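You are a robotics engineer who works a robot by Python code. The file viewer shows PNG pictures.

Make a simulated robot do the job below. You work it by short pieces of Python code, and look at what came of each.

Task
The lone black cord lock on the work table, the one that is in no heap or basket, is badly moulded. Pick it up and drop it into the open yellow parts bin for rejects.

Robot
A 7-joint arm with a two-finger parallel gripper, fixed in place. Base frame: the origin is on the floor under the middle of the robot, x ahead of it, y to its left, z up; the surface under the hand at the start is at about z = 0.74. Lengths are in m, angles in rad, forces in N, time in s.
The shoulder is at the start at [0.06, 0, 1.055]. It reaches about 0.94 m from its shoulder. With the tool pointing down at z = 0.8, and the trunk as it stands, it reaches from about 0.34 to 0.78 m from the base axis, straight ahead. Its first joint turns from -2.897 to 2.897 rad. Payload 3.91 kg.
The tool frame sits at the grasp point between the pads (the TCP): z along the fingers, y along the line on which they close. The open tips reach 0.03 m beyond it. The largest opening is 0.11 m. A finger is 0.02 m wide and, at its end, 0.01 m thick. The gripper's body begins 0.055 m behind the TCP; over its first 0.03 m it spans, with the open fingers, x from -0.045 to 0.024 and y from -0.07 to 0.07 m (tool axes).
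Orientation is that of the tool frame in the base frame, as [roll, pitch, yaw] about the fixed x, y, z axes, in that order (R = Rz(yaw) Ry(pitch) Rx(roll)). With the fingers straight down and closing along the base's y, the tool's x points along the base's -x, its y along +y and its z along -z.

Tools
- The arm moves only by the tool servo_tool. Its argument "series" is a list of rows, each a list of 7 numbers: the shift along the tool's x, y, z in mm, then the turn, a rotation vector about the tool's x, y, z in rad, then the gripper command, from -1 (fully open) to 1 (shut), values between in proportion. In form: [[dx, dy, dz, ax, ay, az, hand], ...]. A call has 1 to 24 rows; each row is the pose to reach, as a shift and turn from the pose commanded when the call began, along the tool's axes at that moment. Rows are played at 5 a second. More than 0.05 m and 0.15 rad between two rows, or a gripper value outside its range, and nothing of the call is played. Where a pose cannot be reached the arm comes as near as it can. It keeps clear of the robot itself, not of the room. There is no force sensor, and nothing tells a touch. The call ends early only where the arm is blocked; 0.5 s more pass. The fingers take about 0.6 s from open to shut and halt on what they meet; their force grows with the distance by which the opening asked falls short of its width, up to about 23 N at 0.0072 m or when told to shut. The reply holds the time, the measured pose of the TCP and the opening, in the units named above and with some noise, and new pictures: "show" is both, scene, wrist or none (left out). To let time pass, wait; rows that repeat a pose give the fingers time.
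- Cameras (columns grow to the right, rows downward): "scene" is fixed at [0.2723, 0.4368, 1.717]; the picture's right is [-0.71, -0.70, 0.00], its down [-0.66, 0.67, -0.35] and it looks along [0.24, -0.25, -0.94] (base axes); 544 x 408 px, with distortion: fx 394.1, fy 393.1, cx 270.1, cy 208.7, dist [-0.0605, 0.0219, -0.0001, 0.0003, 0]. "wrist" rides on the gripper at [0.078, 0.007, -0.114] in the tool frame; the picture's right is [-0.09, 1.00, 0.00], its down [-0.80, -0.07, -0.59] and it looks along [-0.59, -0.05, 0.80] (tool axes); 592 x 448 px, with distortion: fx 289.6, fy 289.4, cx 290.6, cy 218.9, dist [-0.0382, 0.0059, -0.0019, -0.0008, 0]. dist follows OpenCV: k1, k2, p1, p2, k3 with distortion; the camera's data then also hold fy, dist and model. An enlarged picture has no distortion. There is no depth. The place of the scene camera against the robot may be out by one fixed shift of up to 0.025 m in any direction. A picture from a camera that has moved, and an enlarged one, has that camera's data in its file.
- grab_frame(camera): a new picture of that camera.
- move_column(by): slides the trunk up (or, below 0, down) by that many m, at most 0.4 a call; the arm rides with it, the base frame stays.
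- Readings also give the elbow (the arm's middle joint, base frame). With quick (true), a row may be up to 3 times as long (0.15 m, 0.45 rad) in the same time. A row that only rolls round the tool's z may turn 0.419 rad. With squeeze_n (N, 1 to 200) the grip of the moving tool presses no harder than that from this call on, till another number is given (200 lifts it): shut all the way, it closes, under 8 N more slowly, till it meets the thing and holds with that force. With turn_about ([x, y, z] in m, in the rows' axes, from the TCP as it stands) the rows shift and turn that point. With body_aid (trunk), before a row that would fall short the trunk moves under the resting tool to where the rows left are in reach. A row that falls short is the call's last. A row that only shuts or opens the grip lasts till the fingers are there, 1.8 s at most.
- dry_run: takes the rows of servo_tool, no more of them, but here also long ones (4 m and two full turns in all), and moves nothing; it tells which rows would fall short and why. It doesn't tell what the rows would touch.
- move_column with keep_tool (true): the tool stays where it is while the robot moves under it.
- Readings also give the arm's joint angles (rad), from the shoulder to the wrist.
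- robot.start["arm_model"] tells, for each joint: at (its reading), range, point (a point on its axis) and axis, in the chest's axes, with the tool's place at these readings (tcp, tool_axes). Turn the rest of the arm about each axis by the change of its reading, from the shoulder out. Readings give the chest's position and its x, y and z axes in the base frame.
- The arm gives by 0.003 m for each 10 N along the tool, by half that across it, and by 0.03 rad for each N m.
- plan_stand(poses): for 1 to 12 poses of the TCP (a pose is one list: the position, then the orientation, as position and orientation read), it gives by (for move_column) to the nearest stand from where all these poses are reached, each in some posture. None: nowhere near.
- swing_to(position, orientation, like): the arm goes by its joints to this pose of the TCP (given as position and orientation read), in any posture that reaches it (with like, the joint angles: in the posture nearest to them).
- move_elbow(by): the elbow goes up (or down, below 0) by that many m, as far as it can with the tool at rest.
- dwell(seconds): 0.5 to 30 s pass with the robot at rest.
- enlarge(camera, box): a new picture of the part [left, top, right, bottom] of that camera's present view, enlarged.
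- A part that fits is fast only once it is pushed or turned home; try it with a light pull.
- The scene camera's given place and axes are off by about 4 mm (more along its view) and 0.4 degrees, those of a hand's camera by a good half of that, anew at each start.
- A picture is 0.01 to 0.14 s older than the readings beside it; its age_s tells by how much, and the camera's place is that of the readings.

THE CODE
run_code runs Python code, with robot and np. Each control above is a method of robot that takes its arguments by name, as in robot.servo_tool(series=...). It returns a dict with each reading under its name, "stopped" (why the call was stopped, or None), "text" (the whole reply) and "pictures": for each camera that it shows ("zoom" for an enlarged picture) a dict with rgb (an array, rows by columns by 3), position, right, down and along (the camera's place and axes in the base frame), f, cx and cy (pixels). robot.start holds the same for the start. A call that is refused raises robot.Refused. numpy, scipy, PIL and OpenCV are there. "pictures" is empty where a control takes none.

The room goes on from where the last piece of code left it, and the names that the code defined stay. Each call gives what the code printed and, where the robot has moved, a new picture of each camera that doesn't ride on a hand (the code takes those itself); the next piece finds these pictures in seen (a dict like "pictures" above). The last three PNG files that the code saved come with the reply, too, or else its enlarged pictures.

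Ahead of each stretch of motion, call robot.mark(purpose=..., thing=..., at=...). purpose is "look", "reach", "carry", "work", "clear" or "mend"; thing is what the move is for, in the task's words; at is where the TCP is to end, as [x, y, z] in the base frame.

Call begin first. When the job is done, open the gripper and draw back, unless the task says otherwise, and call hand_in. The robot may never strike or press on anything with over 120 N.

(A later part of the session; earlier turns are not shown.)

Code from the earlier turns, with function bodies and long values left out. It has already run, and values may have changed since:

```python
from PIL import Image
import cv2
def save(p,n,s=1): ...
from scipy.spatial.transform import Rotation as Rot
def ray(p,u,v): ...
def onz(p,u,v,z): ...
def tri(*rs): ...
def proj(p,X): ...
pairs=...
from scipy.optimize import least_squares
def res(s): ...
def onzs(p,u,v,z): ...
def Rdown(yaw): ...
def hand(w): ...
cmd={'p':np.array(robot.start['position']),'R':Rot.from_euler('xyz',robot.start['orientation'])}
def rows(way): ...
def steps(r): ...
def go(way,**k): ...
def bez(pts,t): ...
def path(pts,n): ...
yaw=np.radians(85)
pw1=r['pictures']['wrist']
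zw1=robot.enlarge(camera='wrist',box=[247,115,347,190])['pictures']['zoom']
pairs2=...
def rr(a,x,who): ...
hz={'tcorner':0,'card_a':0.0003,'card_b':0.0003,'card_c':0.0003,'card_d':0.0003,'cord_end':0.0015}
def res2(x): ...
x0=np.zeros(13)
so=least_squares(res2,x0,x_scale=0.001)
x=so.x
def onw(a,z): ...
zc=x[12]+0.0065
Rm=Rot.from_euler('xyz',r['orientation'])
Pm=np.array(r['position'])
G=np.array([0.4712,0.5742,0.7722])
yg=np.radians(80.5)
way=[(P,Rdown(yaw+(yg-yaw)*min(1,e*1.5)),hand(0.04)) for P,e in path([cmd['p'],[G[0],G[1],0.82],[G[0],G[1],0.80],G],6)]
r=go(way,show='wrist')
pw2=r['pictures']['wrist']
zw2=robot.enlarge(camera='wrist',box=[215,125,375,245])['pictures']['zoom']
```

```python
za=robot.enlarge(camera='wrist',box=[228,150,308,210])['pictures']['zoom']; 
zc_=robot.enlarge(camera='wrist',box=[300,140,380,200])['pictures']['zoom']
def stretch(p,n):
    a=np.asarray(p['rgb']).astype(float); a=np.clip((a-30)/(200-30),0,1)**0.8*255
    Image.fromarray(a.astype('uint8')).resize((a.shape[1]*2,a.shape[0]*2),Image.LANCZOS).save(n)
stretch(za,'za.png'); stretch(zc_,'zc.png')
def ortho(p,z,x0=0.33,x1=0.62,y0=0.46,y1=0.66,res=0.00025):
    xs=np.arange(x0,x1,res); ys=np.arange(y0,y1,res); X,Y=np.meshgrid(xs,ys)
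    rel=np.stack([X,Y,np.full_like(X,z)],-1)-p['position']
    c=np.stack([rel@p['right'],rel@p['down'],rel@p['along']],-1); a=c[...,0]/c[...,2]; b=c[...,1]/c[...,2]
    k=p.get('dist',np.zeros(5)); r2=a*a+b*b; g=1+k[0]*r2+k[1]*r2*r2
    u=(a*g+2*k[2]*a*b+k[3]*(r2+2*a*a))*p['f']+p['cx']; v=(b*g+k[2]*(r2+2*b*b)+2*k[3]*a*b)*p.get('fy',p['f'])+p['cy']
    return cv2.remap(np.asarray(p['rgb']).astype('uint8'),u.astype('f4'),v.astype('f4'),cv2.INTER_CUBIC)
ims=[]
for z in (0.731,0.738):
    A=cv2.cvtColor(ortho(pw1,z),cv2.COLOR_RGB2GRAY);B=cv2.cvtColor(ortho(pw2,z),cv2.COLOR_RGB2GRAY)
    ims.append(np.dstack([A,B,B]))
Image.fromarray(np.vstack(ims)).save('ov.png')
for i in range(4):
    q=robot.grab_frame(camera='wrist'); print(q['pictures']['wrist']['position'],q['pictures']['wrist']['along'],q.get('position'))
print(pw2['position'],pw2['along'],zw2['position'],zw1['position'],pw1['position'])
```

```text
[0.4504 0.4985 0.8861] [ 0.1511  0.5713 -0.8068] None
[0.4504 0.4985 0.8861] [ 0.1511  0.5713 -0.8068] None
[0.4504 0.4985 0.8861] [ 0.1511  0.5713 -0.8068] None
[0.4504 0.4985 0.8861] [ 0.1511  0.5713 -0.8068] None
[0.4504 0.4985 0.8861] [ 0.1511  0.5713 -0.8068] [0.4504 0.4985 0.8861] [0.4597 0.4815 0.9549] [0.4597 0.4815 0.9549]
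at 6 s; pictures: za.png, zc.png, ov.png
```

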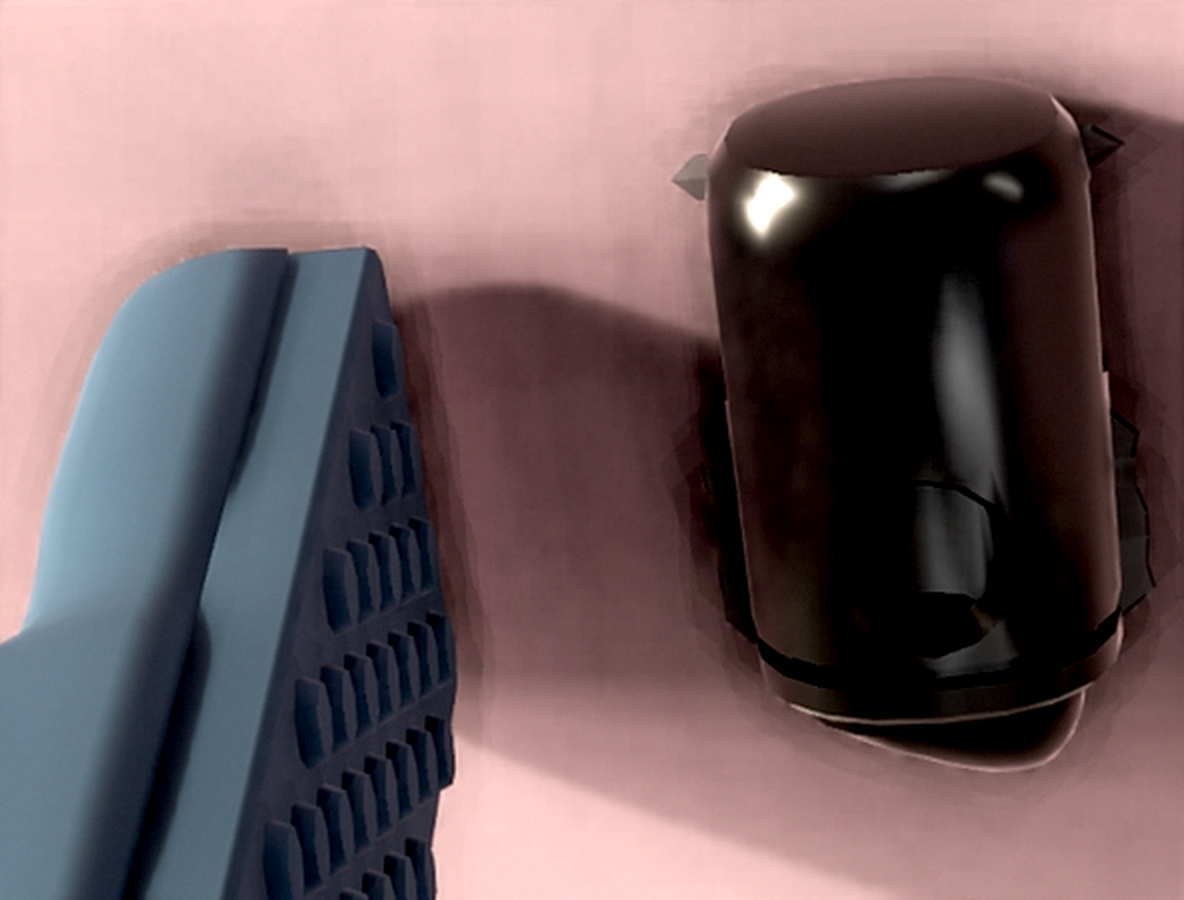

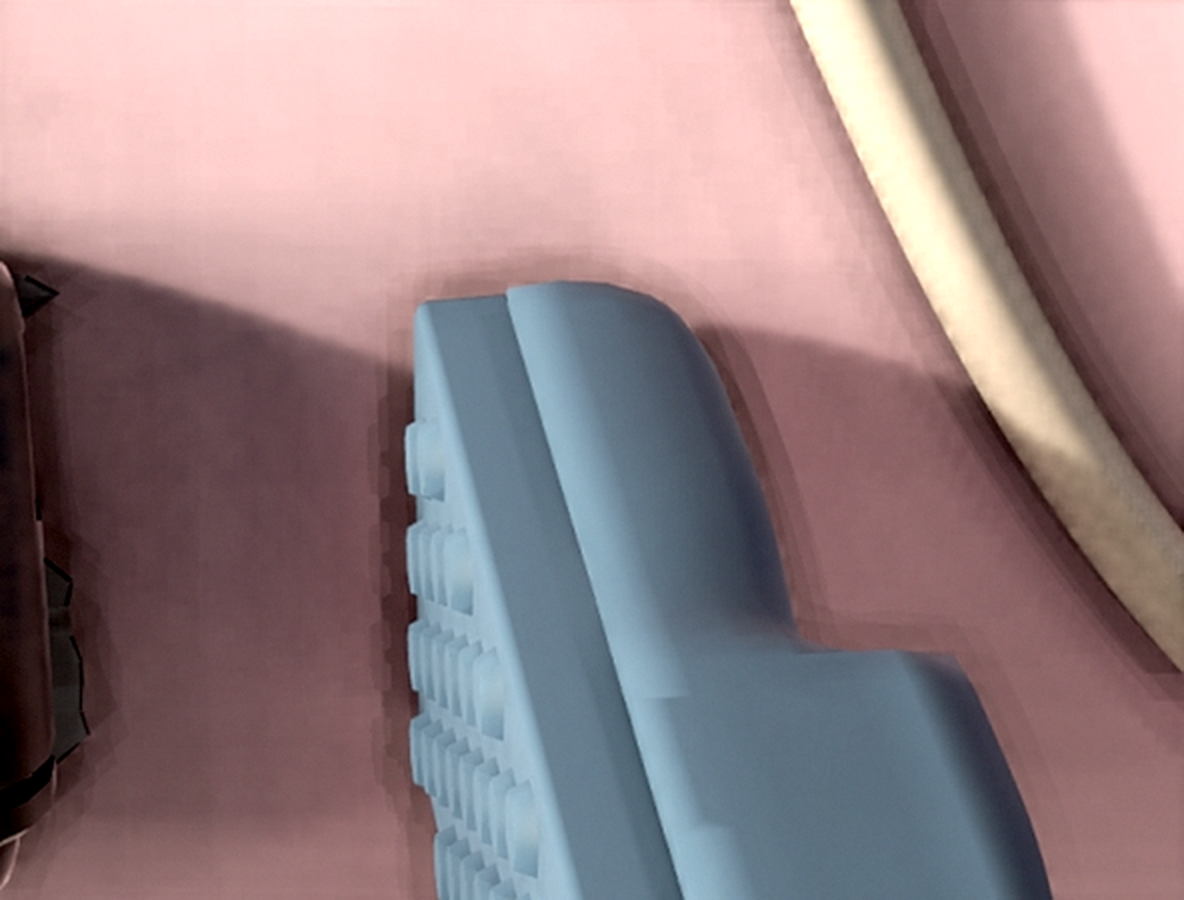

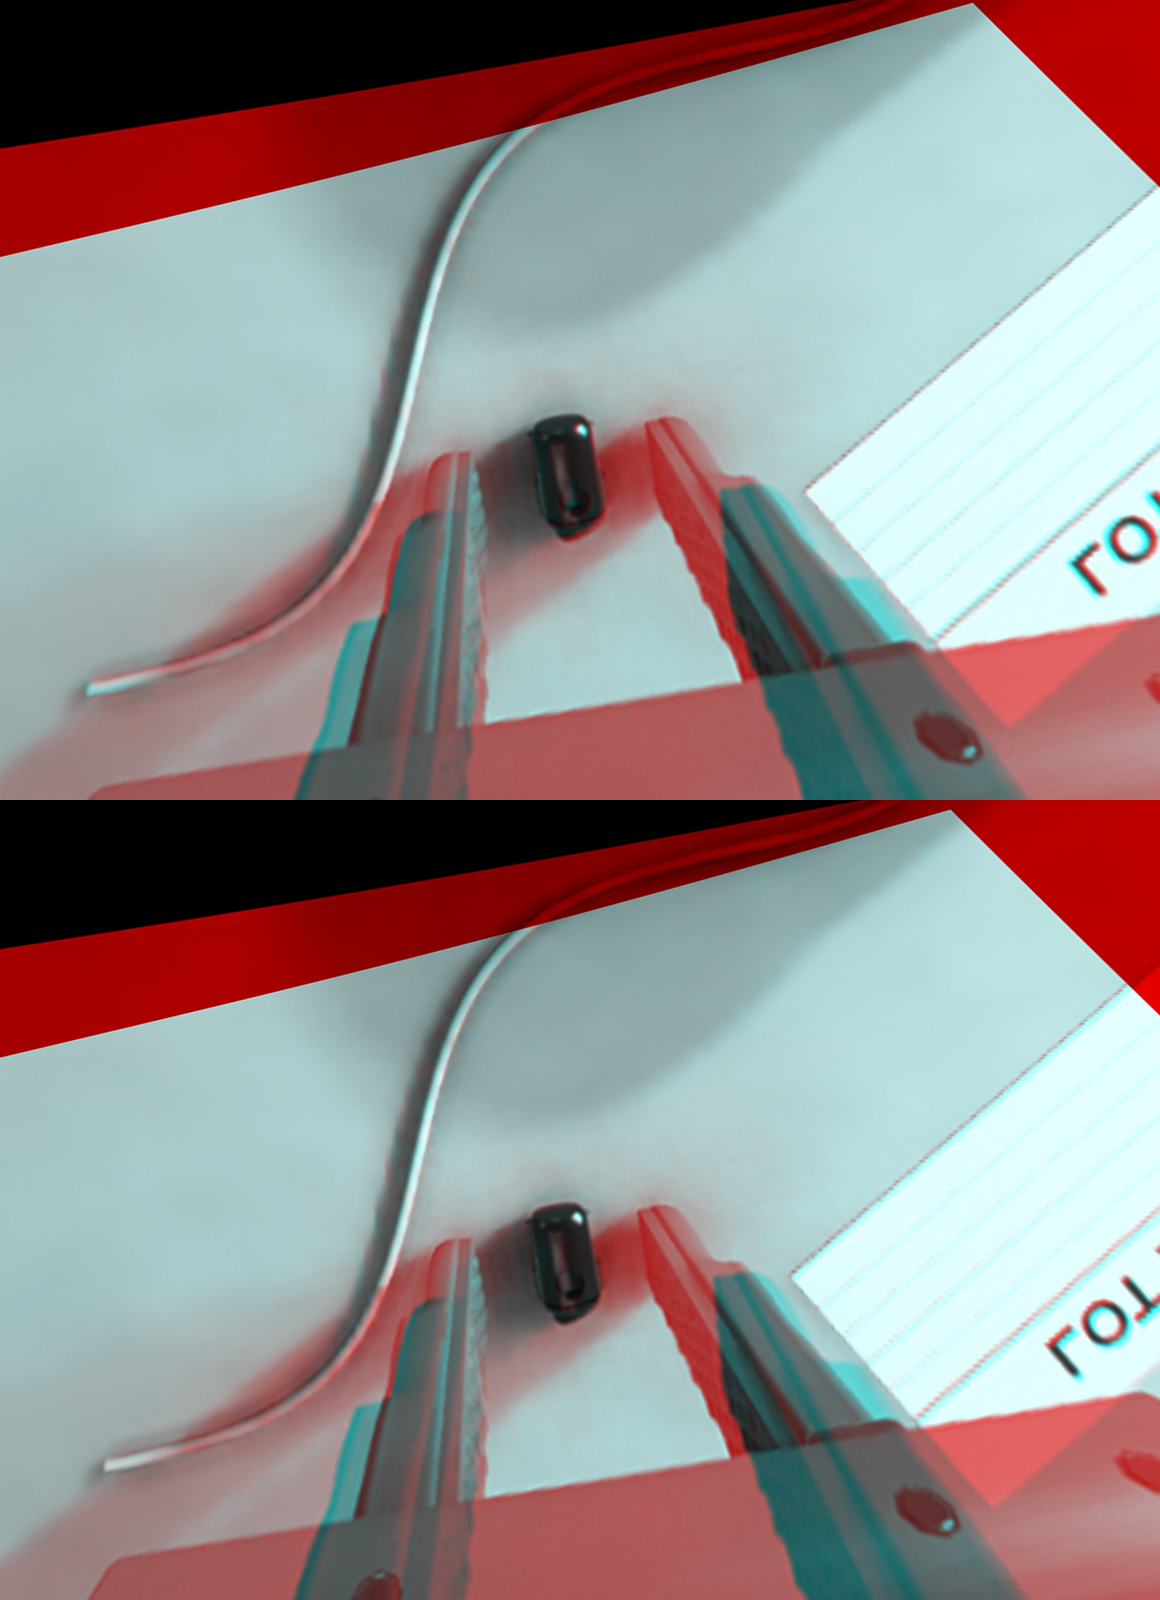

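```python
r=go([(G,Rdown(yg),1.0)],squeeze_n=15,show='wrist')
zw3=robot.enlarge(camera='wrist',box=[215,125,375,245])['pictures']['zoom']; save(zw3,'zw3.png',2)
B=np.array([0.612,0.052,0.80]); yb=np.radians(57.5)
pts=[G,G+[0,0,0.22],[0.53,0.36,0.93],[B[0],B[1],1.05],[B[0],B[1],0.86]]
pp=path(pts,22)
way=[(P,Rdown(yg+(yb-yg)*e),1.0) for P,e in pp]
for P,e in pp: print(P)
print(steps(rows(way)))
print(robot.dry_run(series=rows(way+[(B,Rdown(yb),1.0)]))['text'])
```

```text
time: 7.7
position: [0.4697, 0.5741, 0.7728]
orientation: [3.141, -0.002, -1.736]
opening: 0.0141
joint angles: [-0.853, 1.354, 0.288, 0.709, -0.314, 1.112, -0.344]
elbow: [0.3007, 0.2917, 1.0994]
joints allow a turn about the tool's z of: [3.665, -2.793]
trunk travel left (down, up): [-0.5, 0.11]
chest position: [-0.0002, -0.0011, 1.0546]
chest axes: [[1.0, 0.0, -0.0001], [0.0, 1.0, -0.0003], [0.0001, 0.0003, 1.0]]
stopped None
[0.4713 0.5739 0.7861]
[0.4718 0.5722 0.805 ]
[0.473  0.5676 0.8281]
[0.4757 0.5579 0.8539]
[0.4803 0.541  0.8797]
[0.487  0.5163 0.9025]
[0.4954 0.4854 0.9209]
[0.5049 0.4504 0.9352]
[0.5151 0.4128 0.9462]
[0.5257 0.3735 0.9546]
[0.5365 0.3334 0.961 ]
[0.5474 0.293  0.9654]
[0.5582 0.2529 0.9679]
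[0.5687 0.2138 0.9682]
[0.5788 0.1762 0.9659]
[0.5882 0.141  0.9602]
[0.5967 0.1093 0.9501]
[0.6037 0.0832 0.9344]
[0.6084 0.0654 0.914 ]
[0.6109 0.0561 0.8925]
[0.6118 0.0527 0.8738]
[0.612 0.052 0.86 ]
(np.float64(42.06078838801858), np.float64(0.02412776727024496))
every row is in reach
at 8 s; pictures: scene, zw3.png
```

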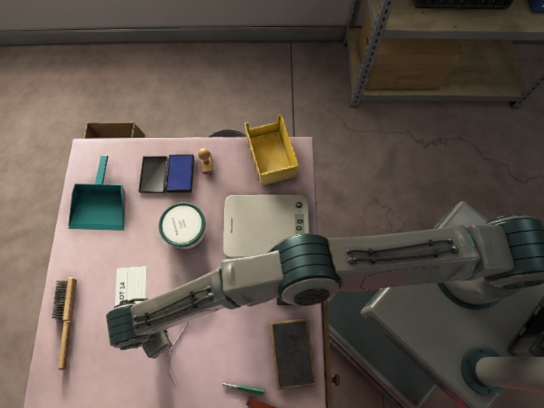

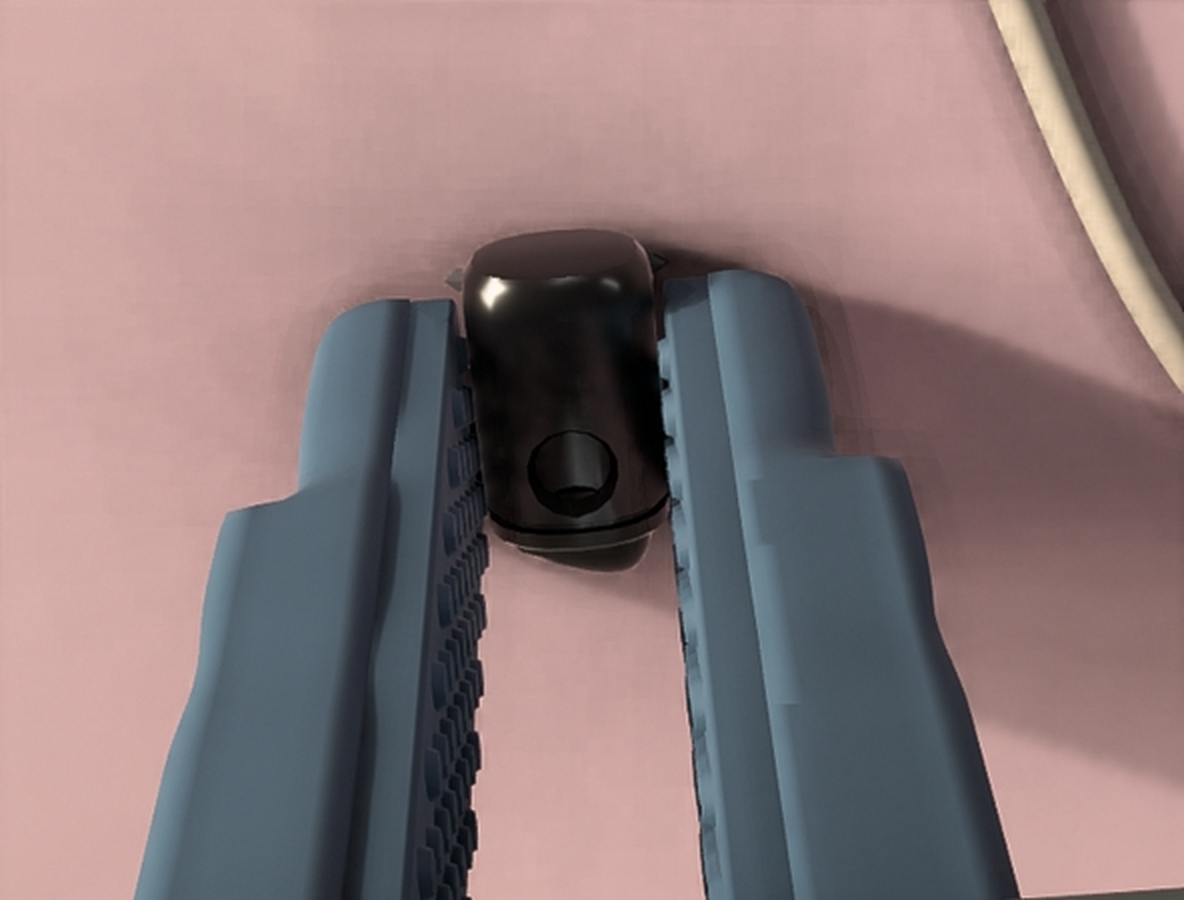

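```python
robot.mark(purpose='carry',thing='lone black cord lock to the yellow parts bin',at=[0.614,0.051,0.795])
pts=[G,G+[0,0,0.20],[0.53,0.36,0.89],[B[0],B[1],1.0],[B[0],B[1],0.86]]
way=[(P,Rdown(yg+(yb-yg)*e),1.0) for P,e in path(pts,21)]
print(steps(rows(way)))
r=go(way,show='wrist')
pw4=r['pictures']['wrist']; save(pw4,'w4.png',2)
```

```text
(np.float64(41.531153991196646), np.float64(0.025313964488487245))
time: 12.3
position: [0.6106, 0.0515, 0.8591]
orientation: [-3.14, -0.003, -2.138]
opening: 0.0141
joint angles: [0.04, 0.78, 0.192, 1.644, -0.204, 0.735, -0.754]
elbow: [0.3558, -0.0055, 1.2981]
joints allow a turn about the tool's z of: [4.712, -2.793]
trunk travel left (down, up): [-0.5, 0.11]
chest position: [-0.0002, -0.0013, 1.0546]
chest axes: [[1.0, 0.0, -0.0001], [0.0, 1.0, -0.0002], [0.0001, 0.0002, 1.0]]
stopped None
at 12 s; pictures: scene, w4.png
```

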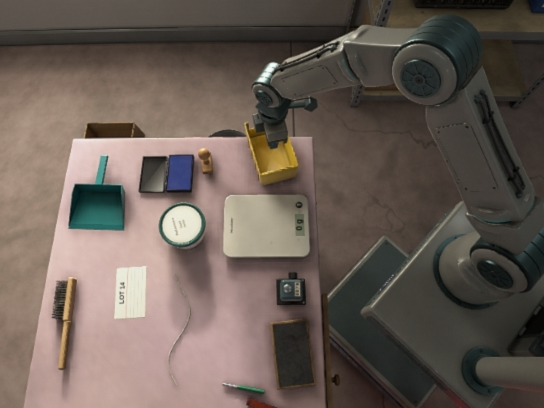

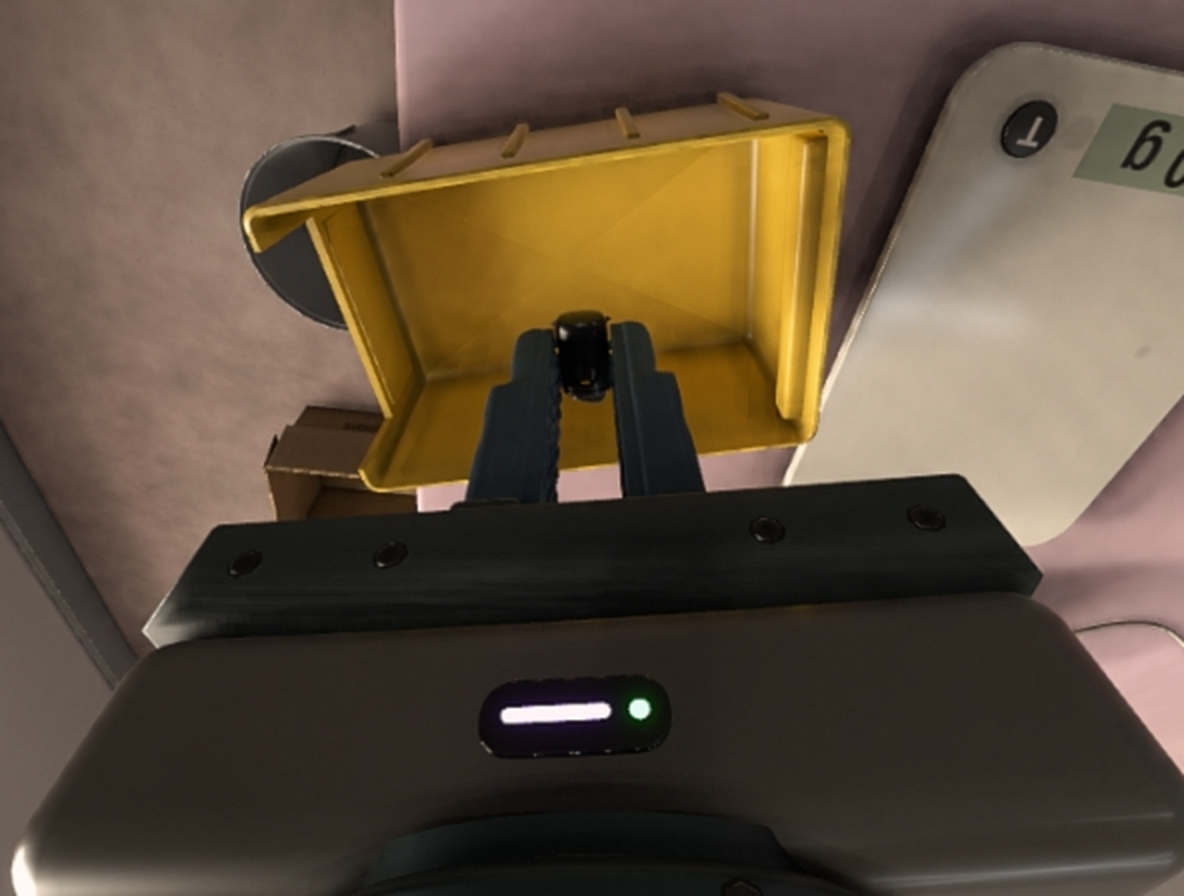

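```python
cs=[onz(pw4,u/2,v/2,0.809) for u,v in [(246,210),(848,118),(815,440),(372,490)]]; print(cs,np.mean(cs,0))
D=np.array([0.613,0.052,0.793])
assert np.linalg.norm(np.mean(cs,0)[:2]-D[:2])<0.015
way=[(P,Rdown(yb),1.0) for P,e in path([cmd['p'],D],4)]
r=go(way)
robot.mark(purpose='clear',thing='lone black cord lock, let go in the yellow parts bin',at=[0.60,0.05,0.95])
r=go([(D,Rdown(yb),hand(0.04))],show='wrist')
save(r['pictures']['wrist'],'w5.png',2)
```

```text
[array([ 0.6646, -0.0325,  0.809 ]), array([0.5236, 0.0477, 0.809 ]), array([0.5735, 0.1378, 0.809 ]), array([0.7171, 0.0572, 0.809 ])] [0.6197 0.0525 0.809 ]
time: 13.7
position: [0.6121, 0.0517, 0.7922]
orientation: [-3.14, -0.001, -2.138]
opening: 0.0141
joint angles: [0.024, 0.908, 0.166, 1.628, -0.229, 0.623, -0.738]
elbow: [0.3842, 0.0006, 1.2602]
joints allow a turn about the tool's z of: [4.712, -2.793]
trunk travel left (down, up): [-0.5, 0.11]
chest position: [-0.0003, -0.0015, 1.0546]
chest axes: [[1.0, 0.0, 0.0], [0.0, 1.0, 0.0], [0.0, 0.0, 1.0]]
stopped None
time: 14.3
position: [0.6121, 0.0522, 0.7922]
orientation: [-3.141, -0.001, -2.136]
opening: 0.0403
joint angles: [0.026, 0.908, 0.169, 1.627, -0.227, 0.627, -0.74]
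elbow: [0.3812, -0.0035, 1.2574]
joints allow a turn about the tool's z of: [4.712, -2.793]
trunk travel left (down, up): [-0.5, 0.11]
chest position: [-0.0003, -0.0012, 1.0546]
chest axes: [[1.0, 0.0, 0.0], [0.0, 1.0, -0.0003], [0.0, 0.0003, 1.0]]
stopped None
at 14 s; pictures: scene, w5.png
```

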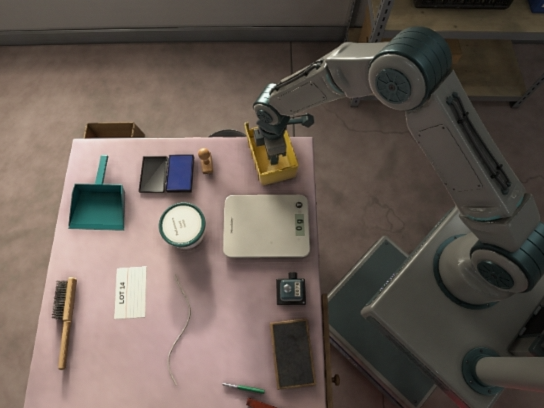

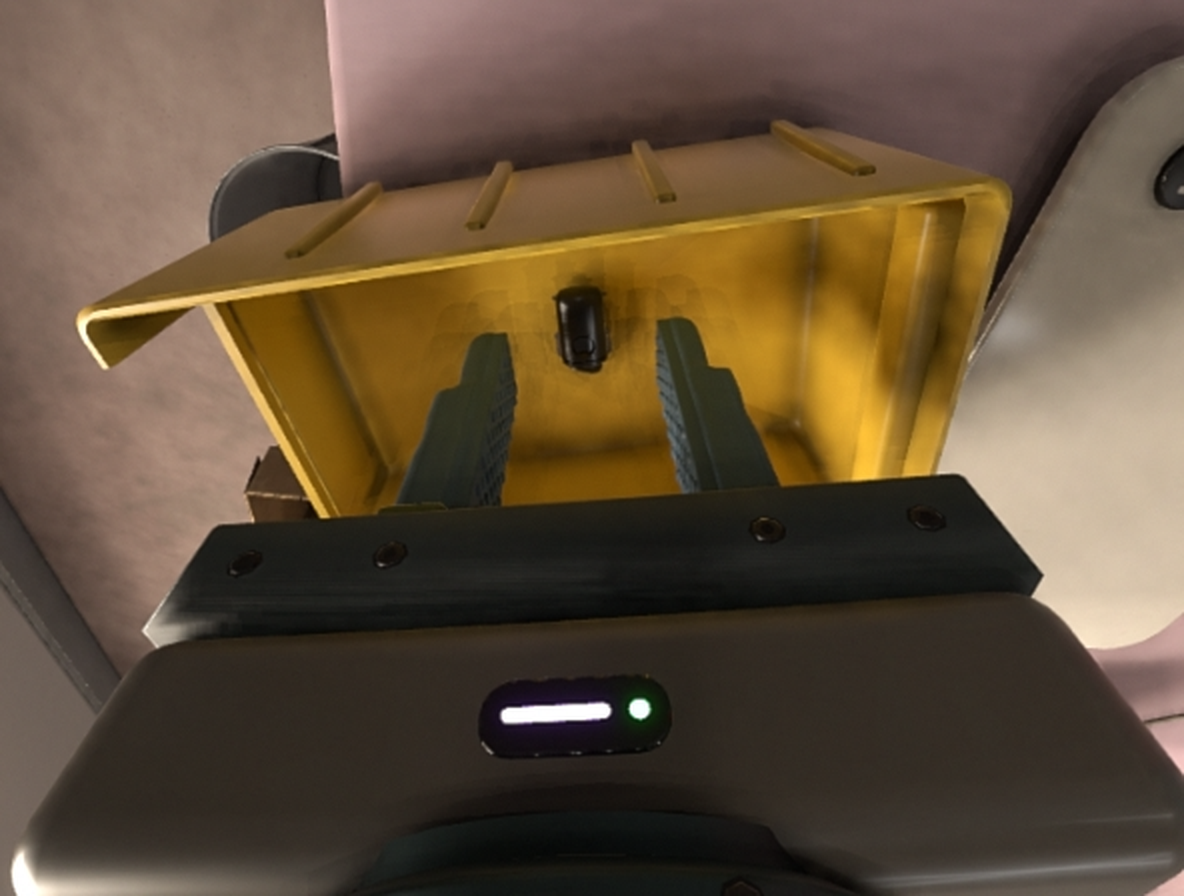

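```python
E=np.array([0.60,0.05,0.97])
robot.mark(purpose='clear',thing='yellow parts bin',at=E.tolist())
way=[(P,Rdown(yb),hand(0.04+0.07*float(np.clip((P[2]-0.86)/0.09,0,1)))) for P,e in path([D,D+[0,0,0.12],E],7)]
r=go(way,show='both')
save(r['pictures']['wrist'],'w6.png',2); save(r['pictures']['scene'],'s6.png',2.5)
zz=robot.enlarge(camera='scene',box=[225,110,325,195])['pictures']['zoom']; save(zz,'zb6.png',1.5)
```

```text
time: 16.1
position: [0.6016, 0.0484, 0.9676]
orientation: [-3.139, 0.0, -2.136]
opening: 0.11
joint angles: [0.079, 0.59, 0.236, 1.63, -0.162, 0.937, -0.791]
elbow: [0.3013, -0.0098, 1.3484]
joints allow a turn about the tool's z of: [4.712, -2.793]
trunk travel left (down, up): [-0.5, 0.11]
chest position: [-0.0003, -0.0015, 1.0546]
chest axes: [[1.0, 0.0, 0.0], [0.0, 1.0, 0.0], [0.0, 0.0, 1.0]]
stopped None
at 16 s; pictures: scene, w6.png, s6.png, zb6.png
```

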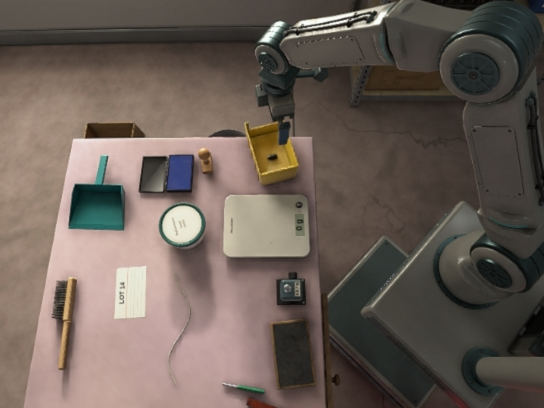

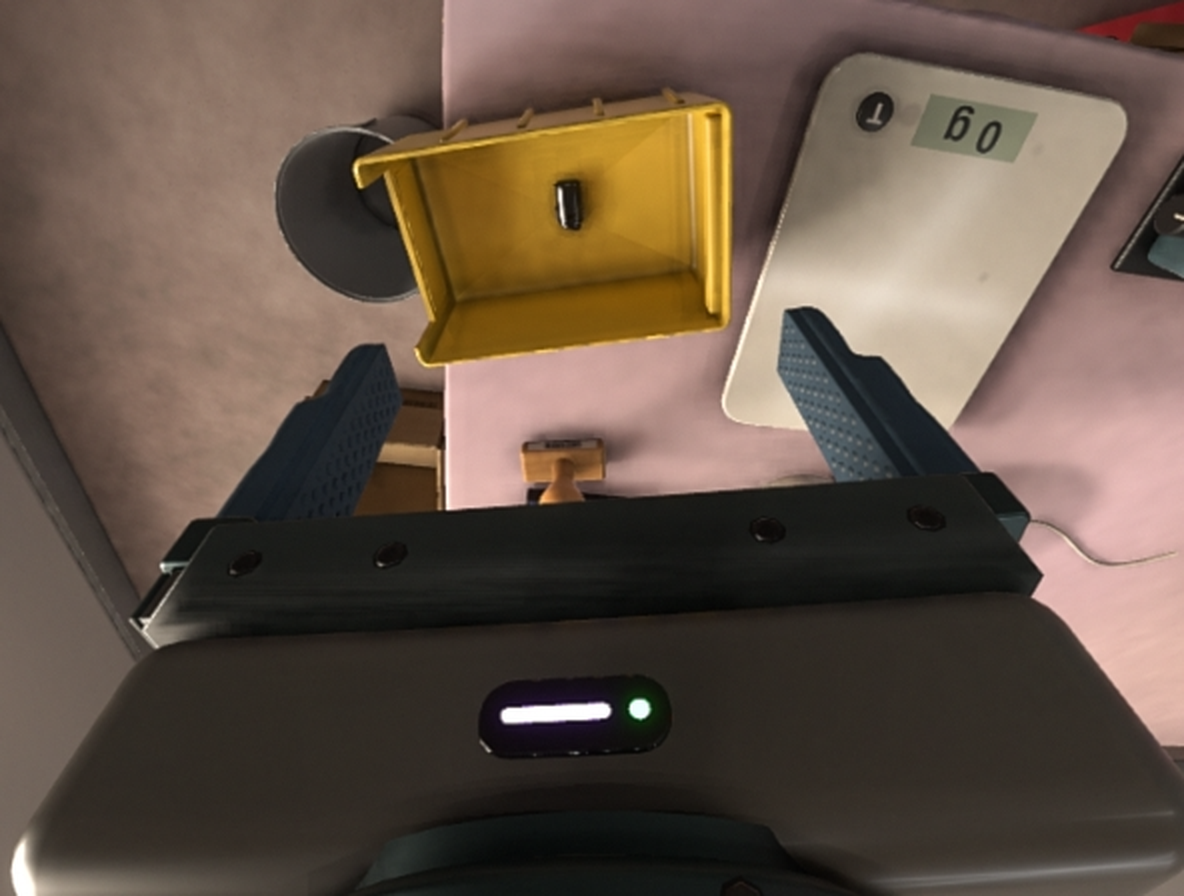

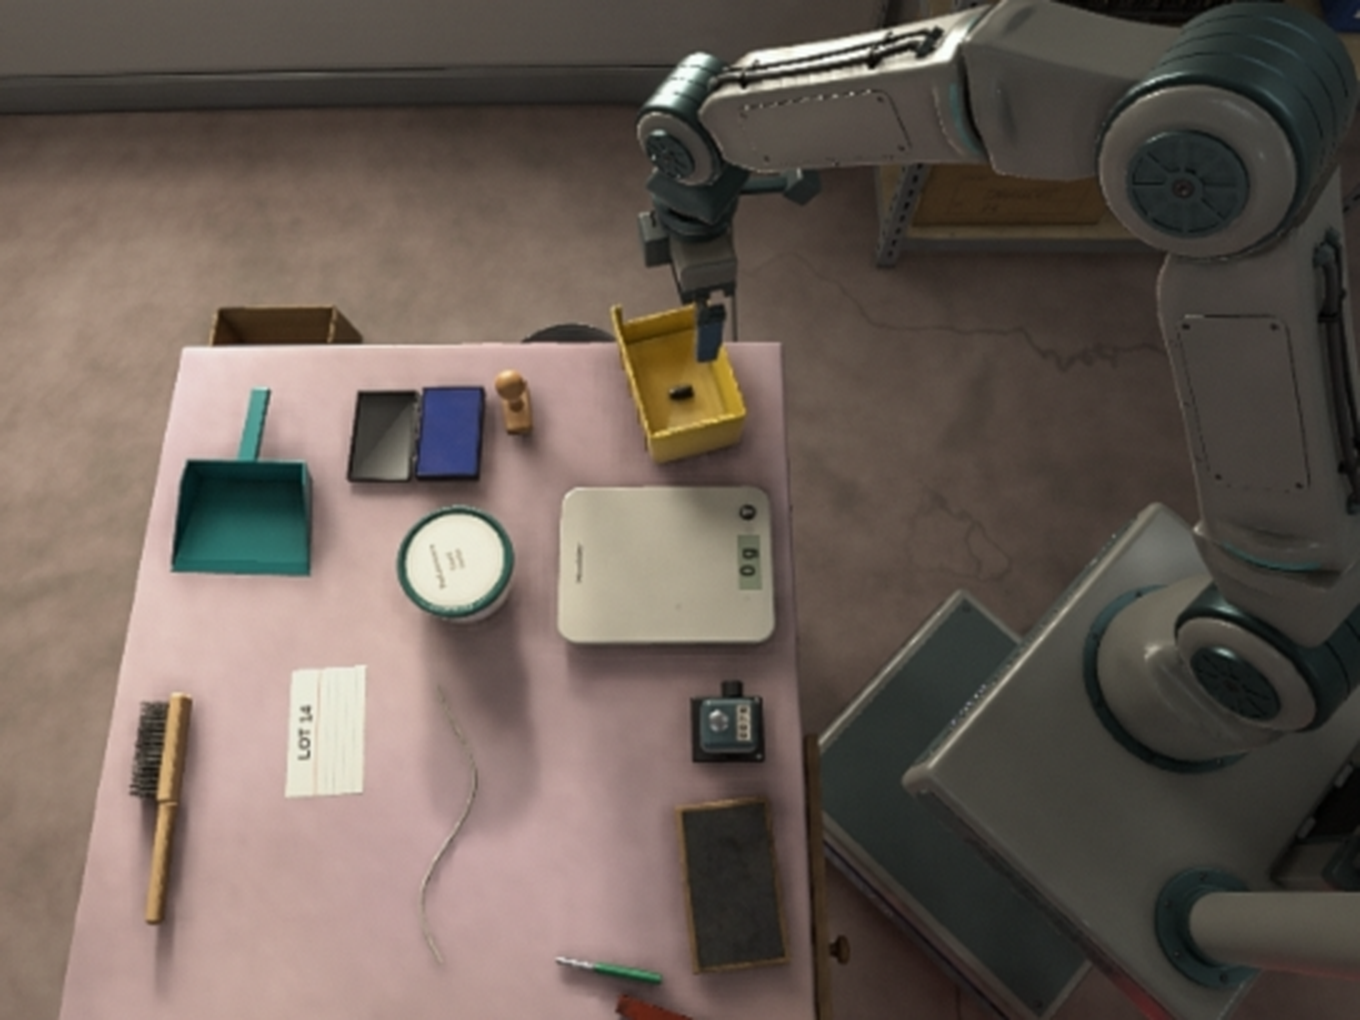

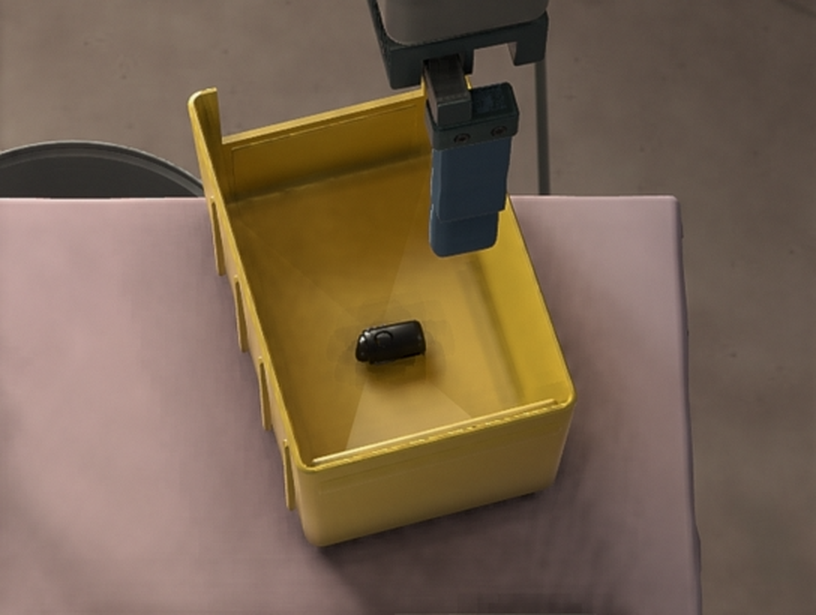

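Request:
hand_in()

```text
Handed in.
```

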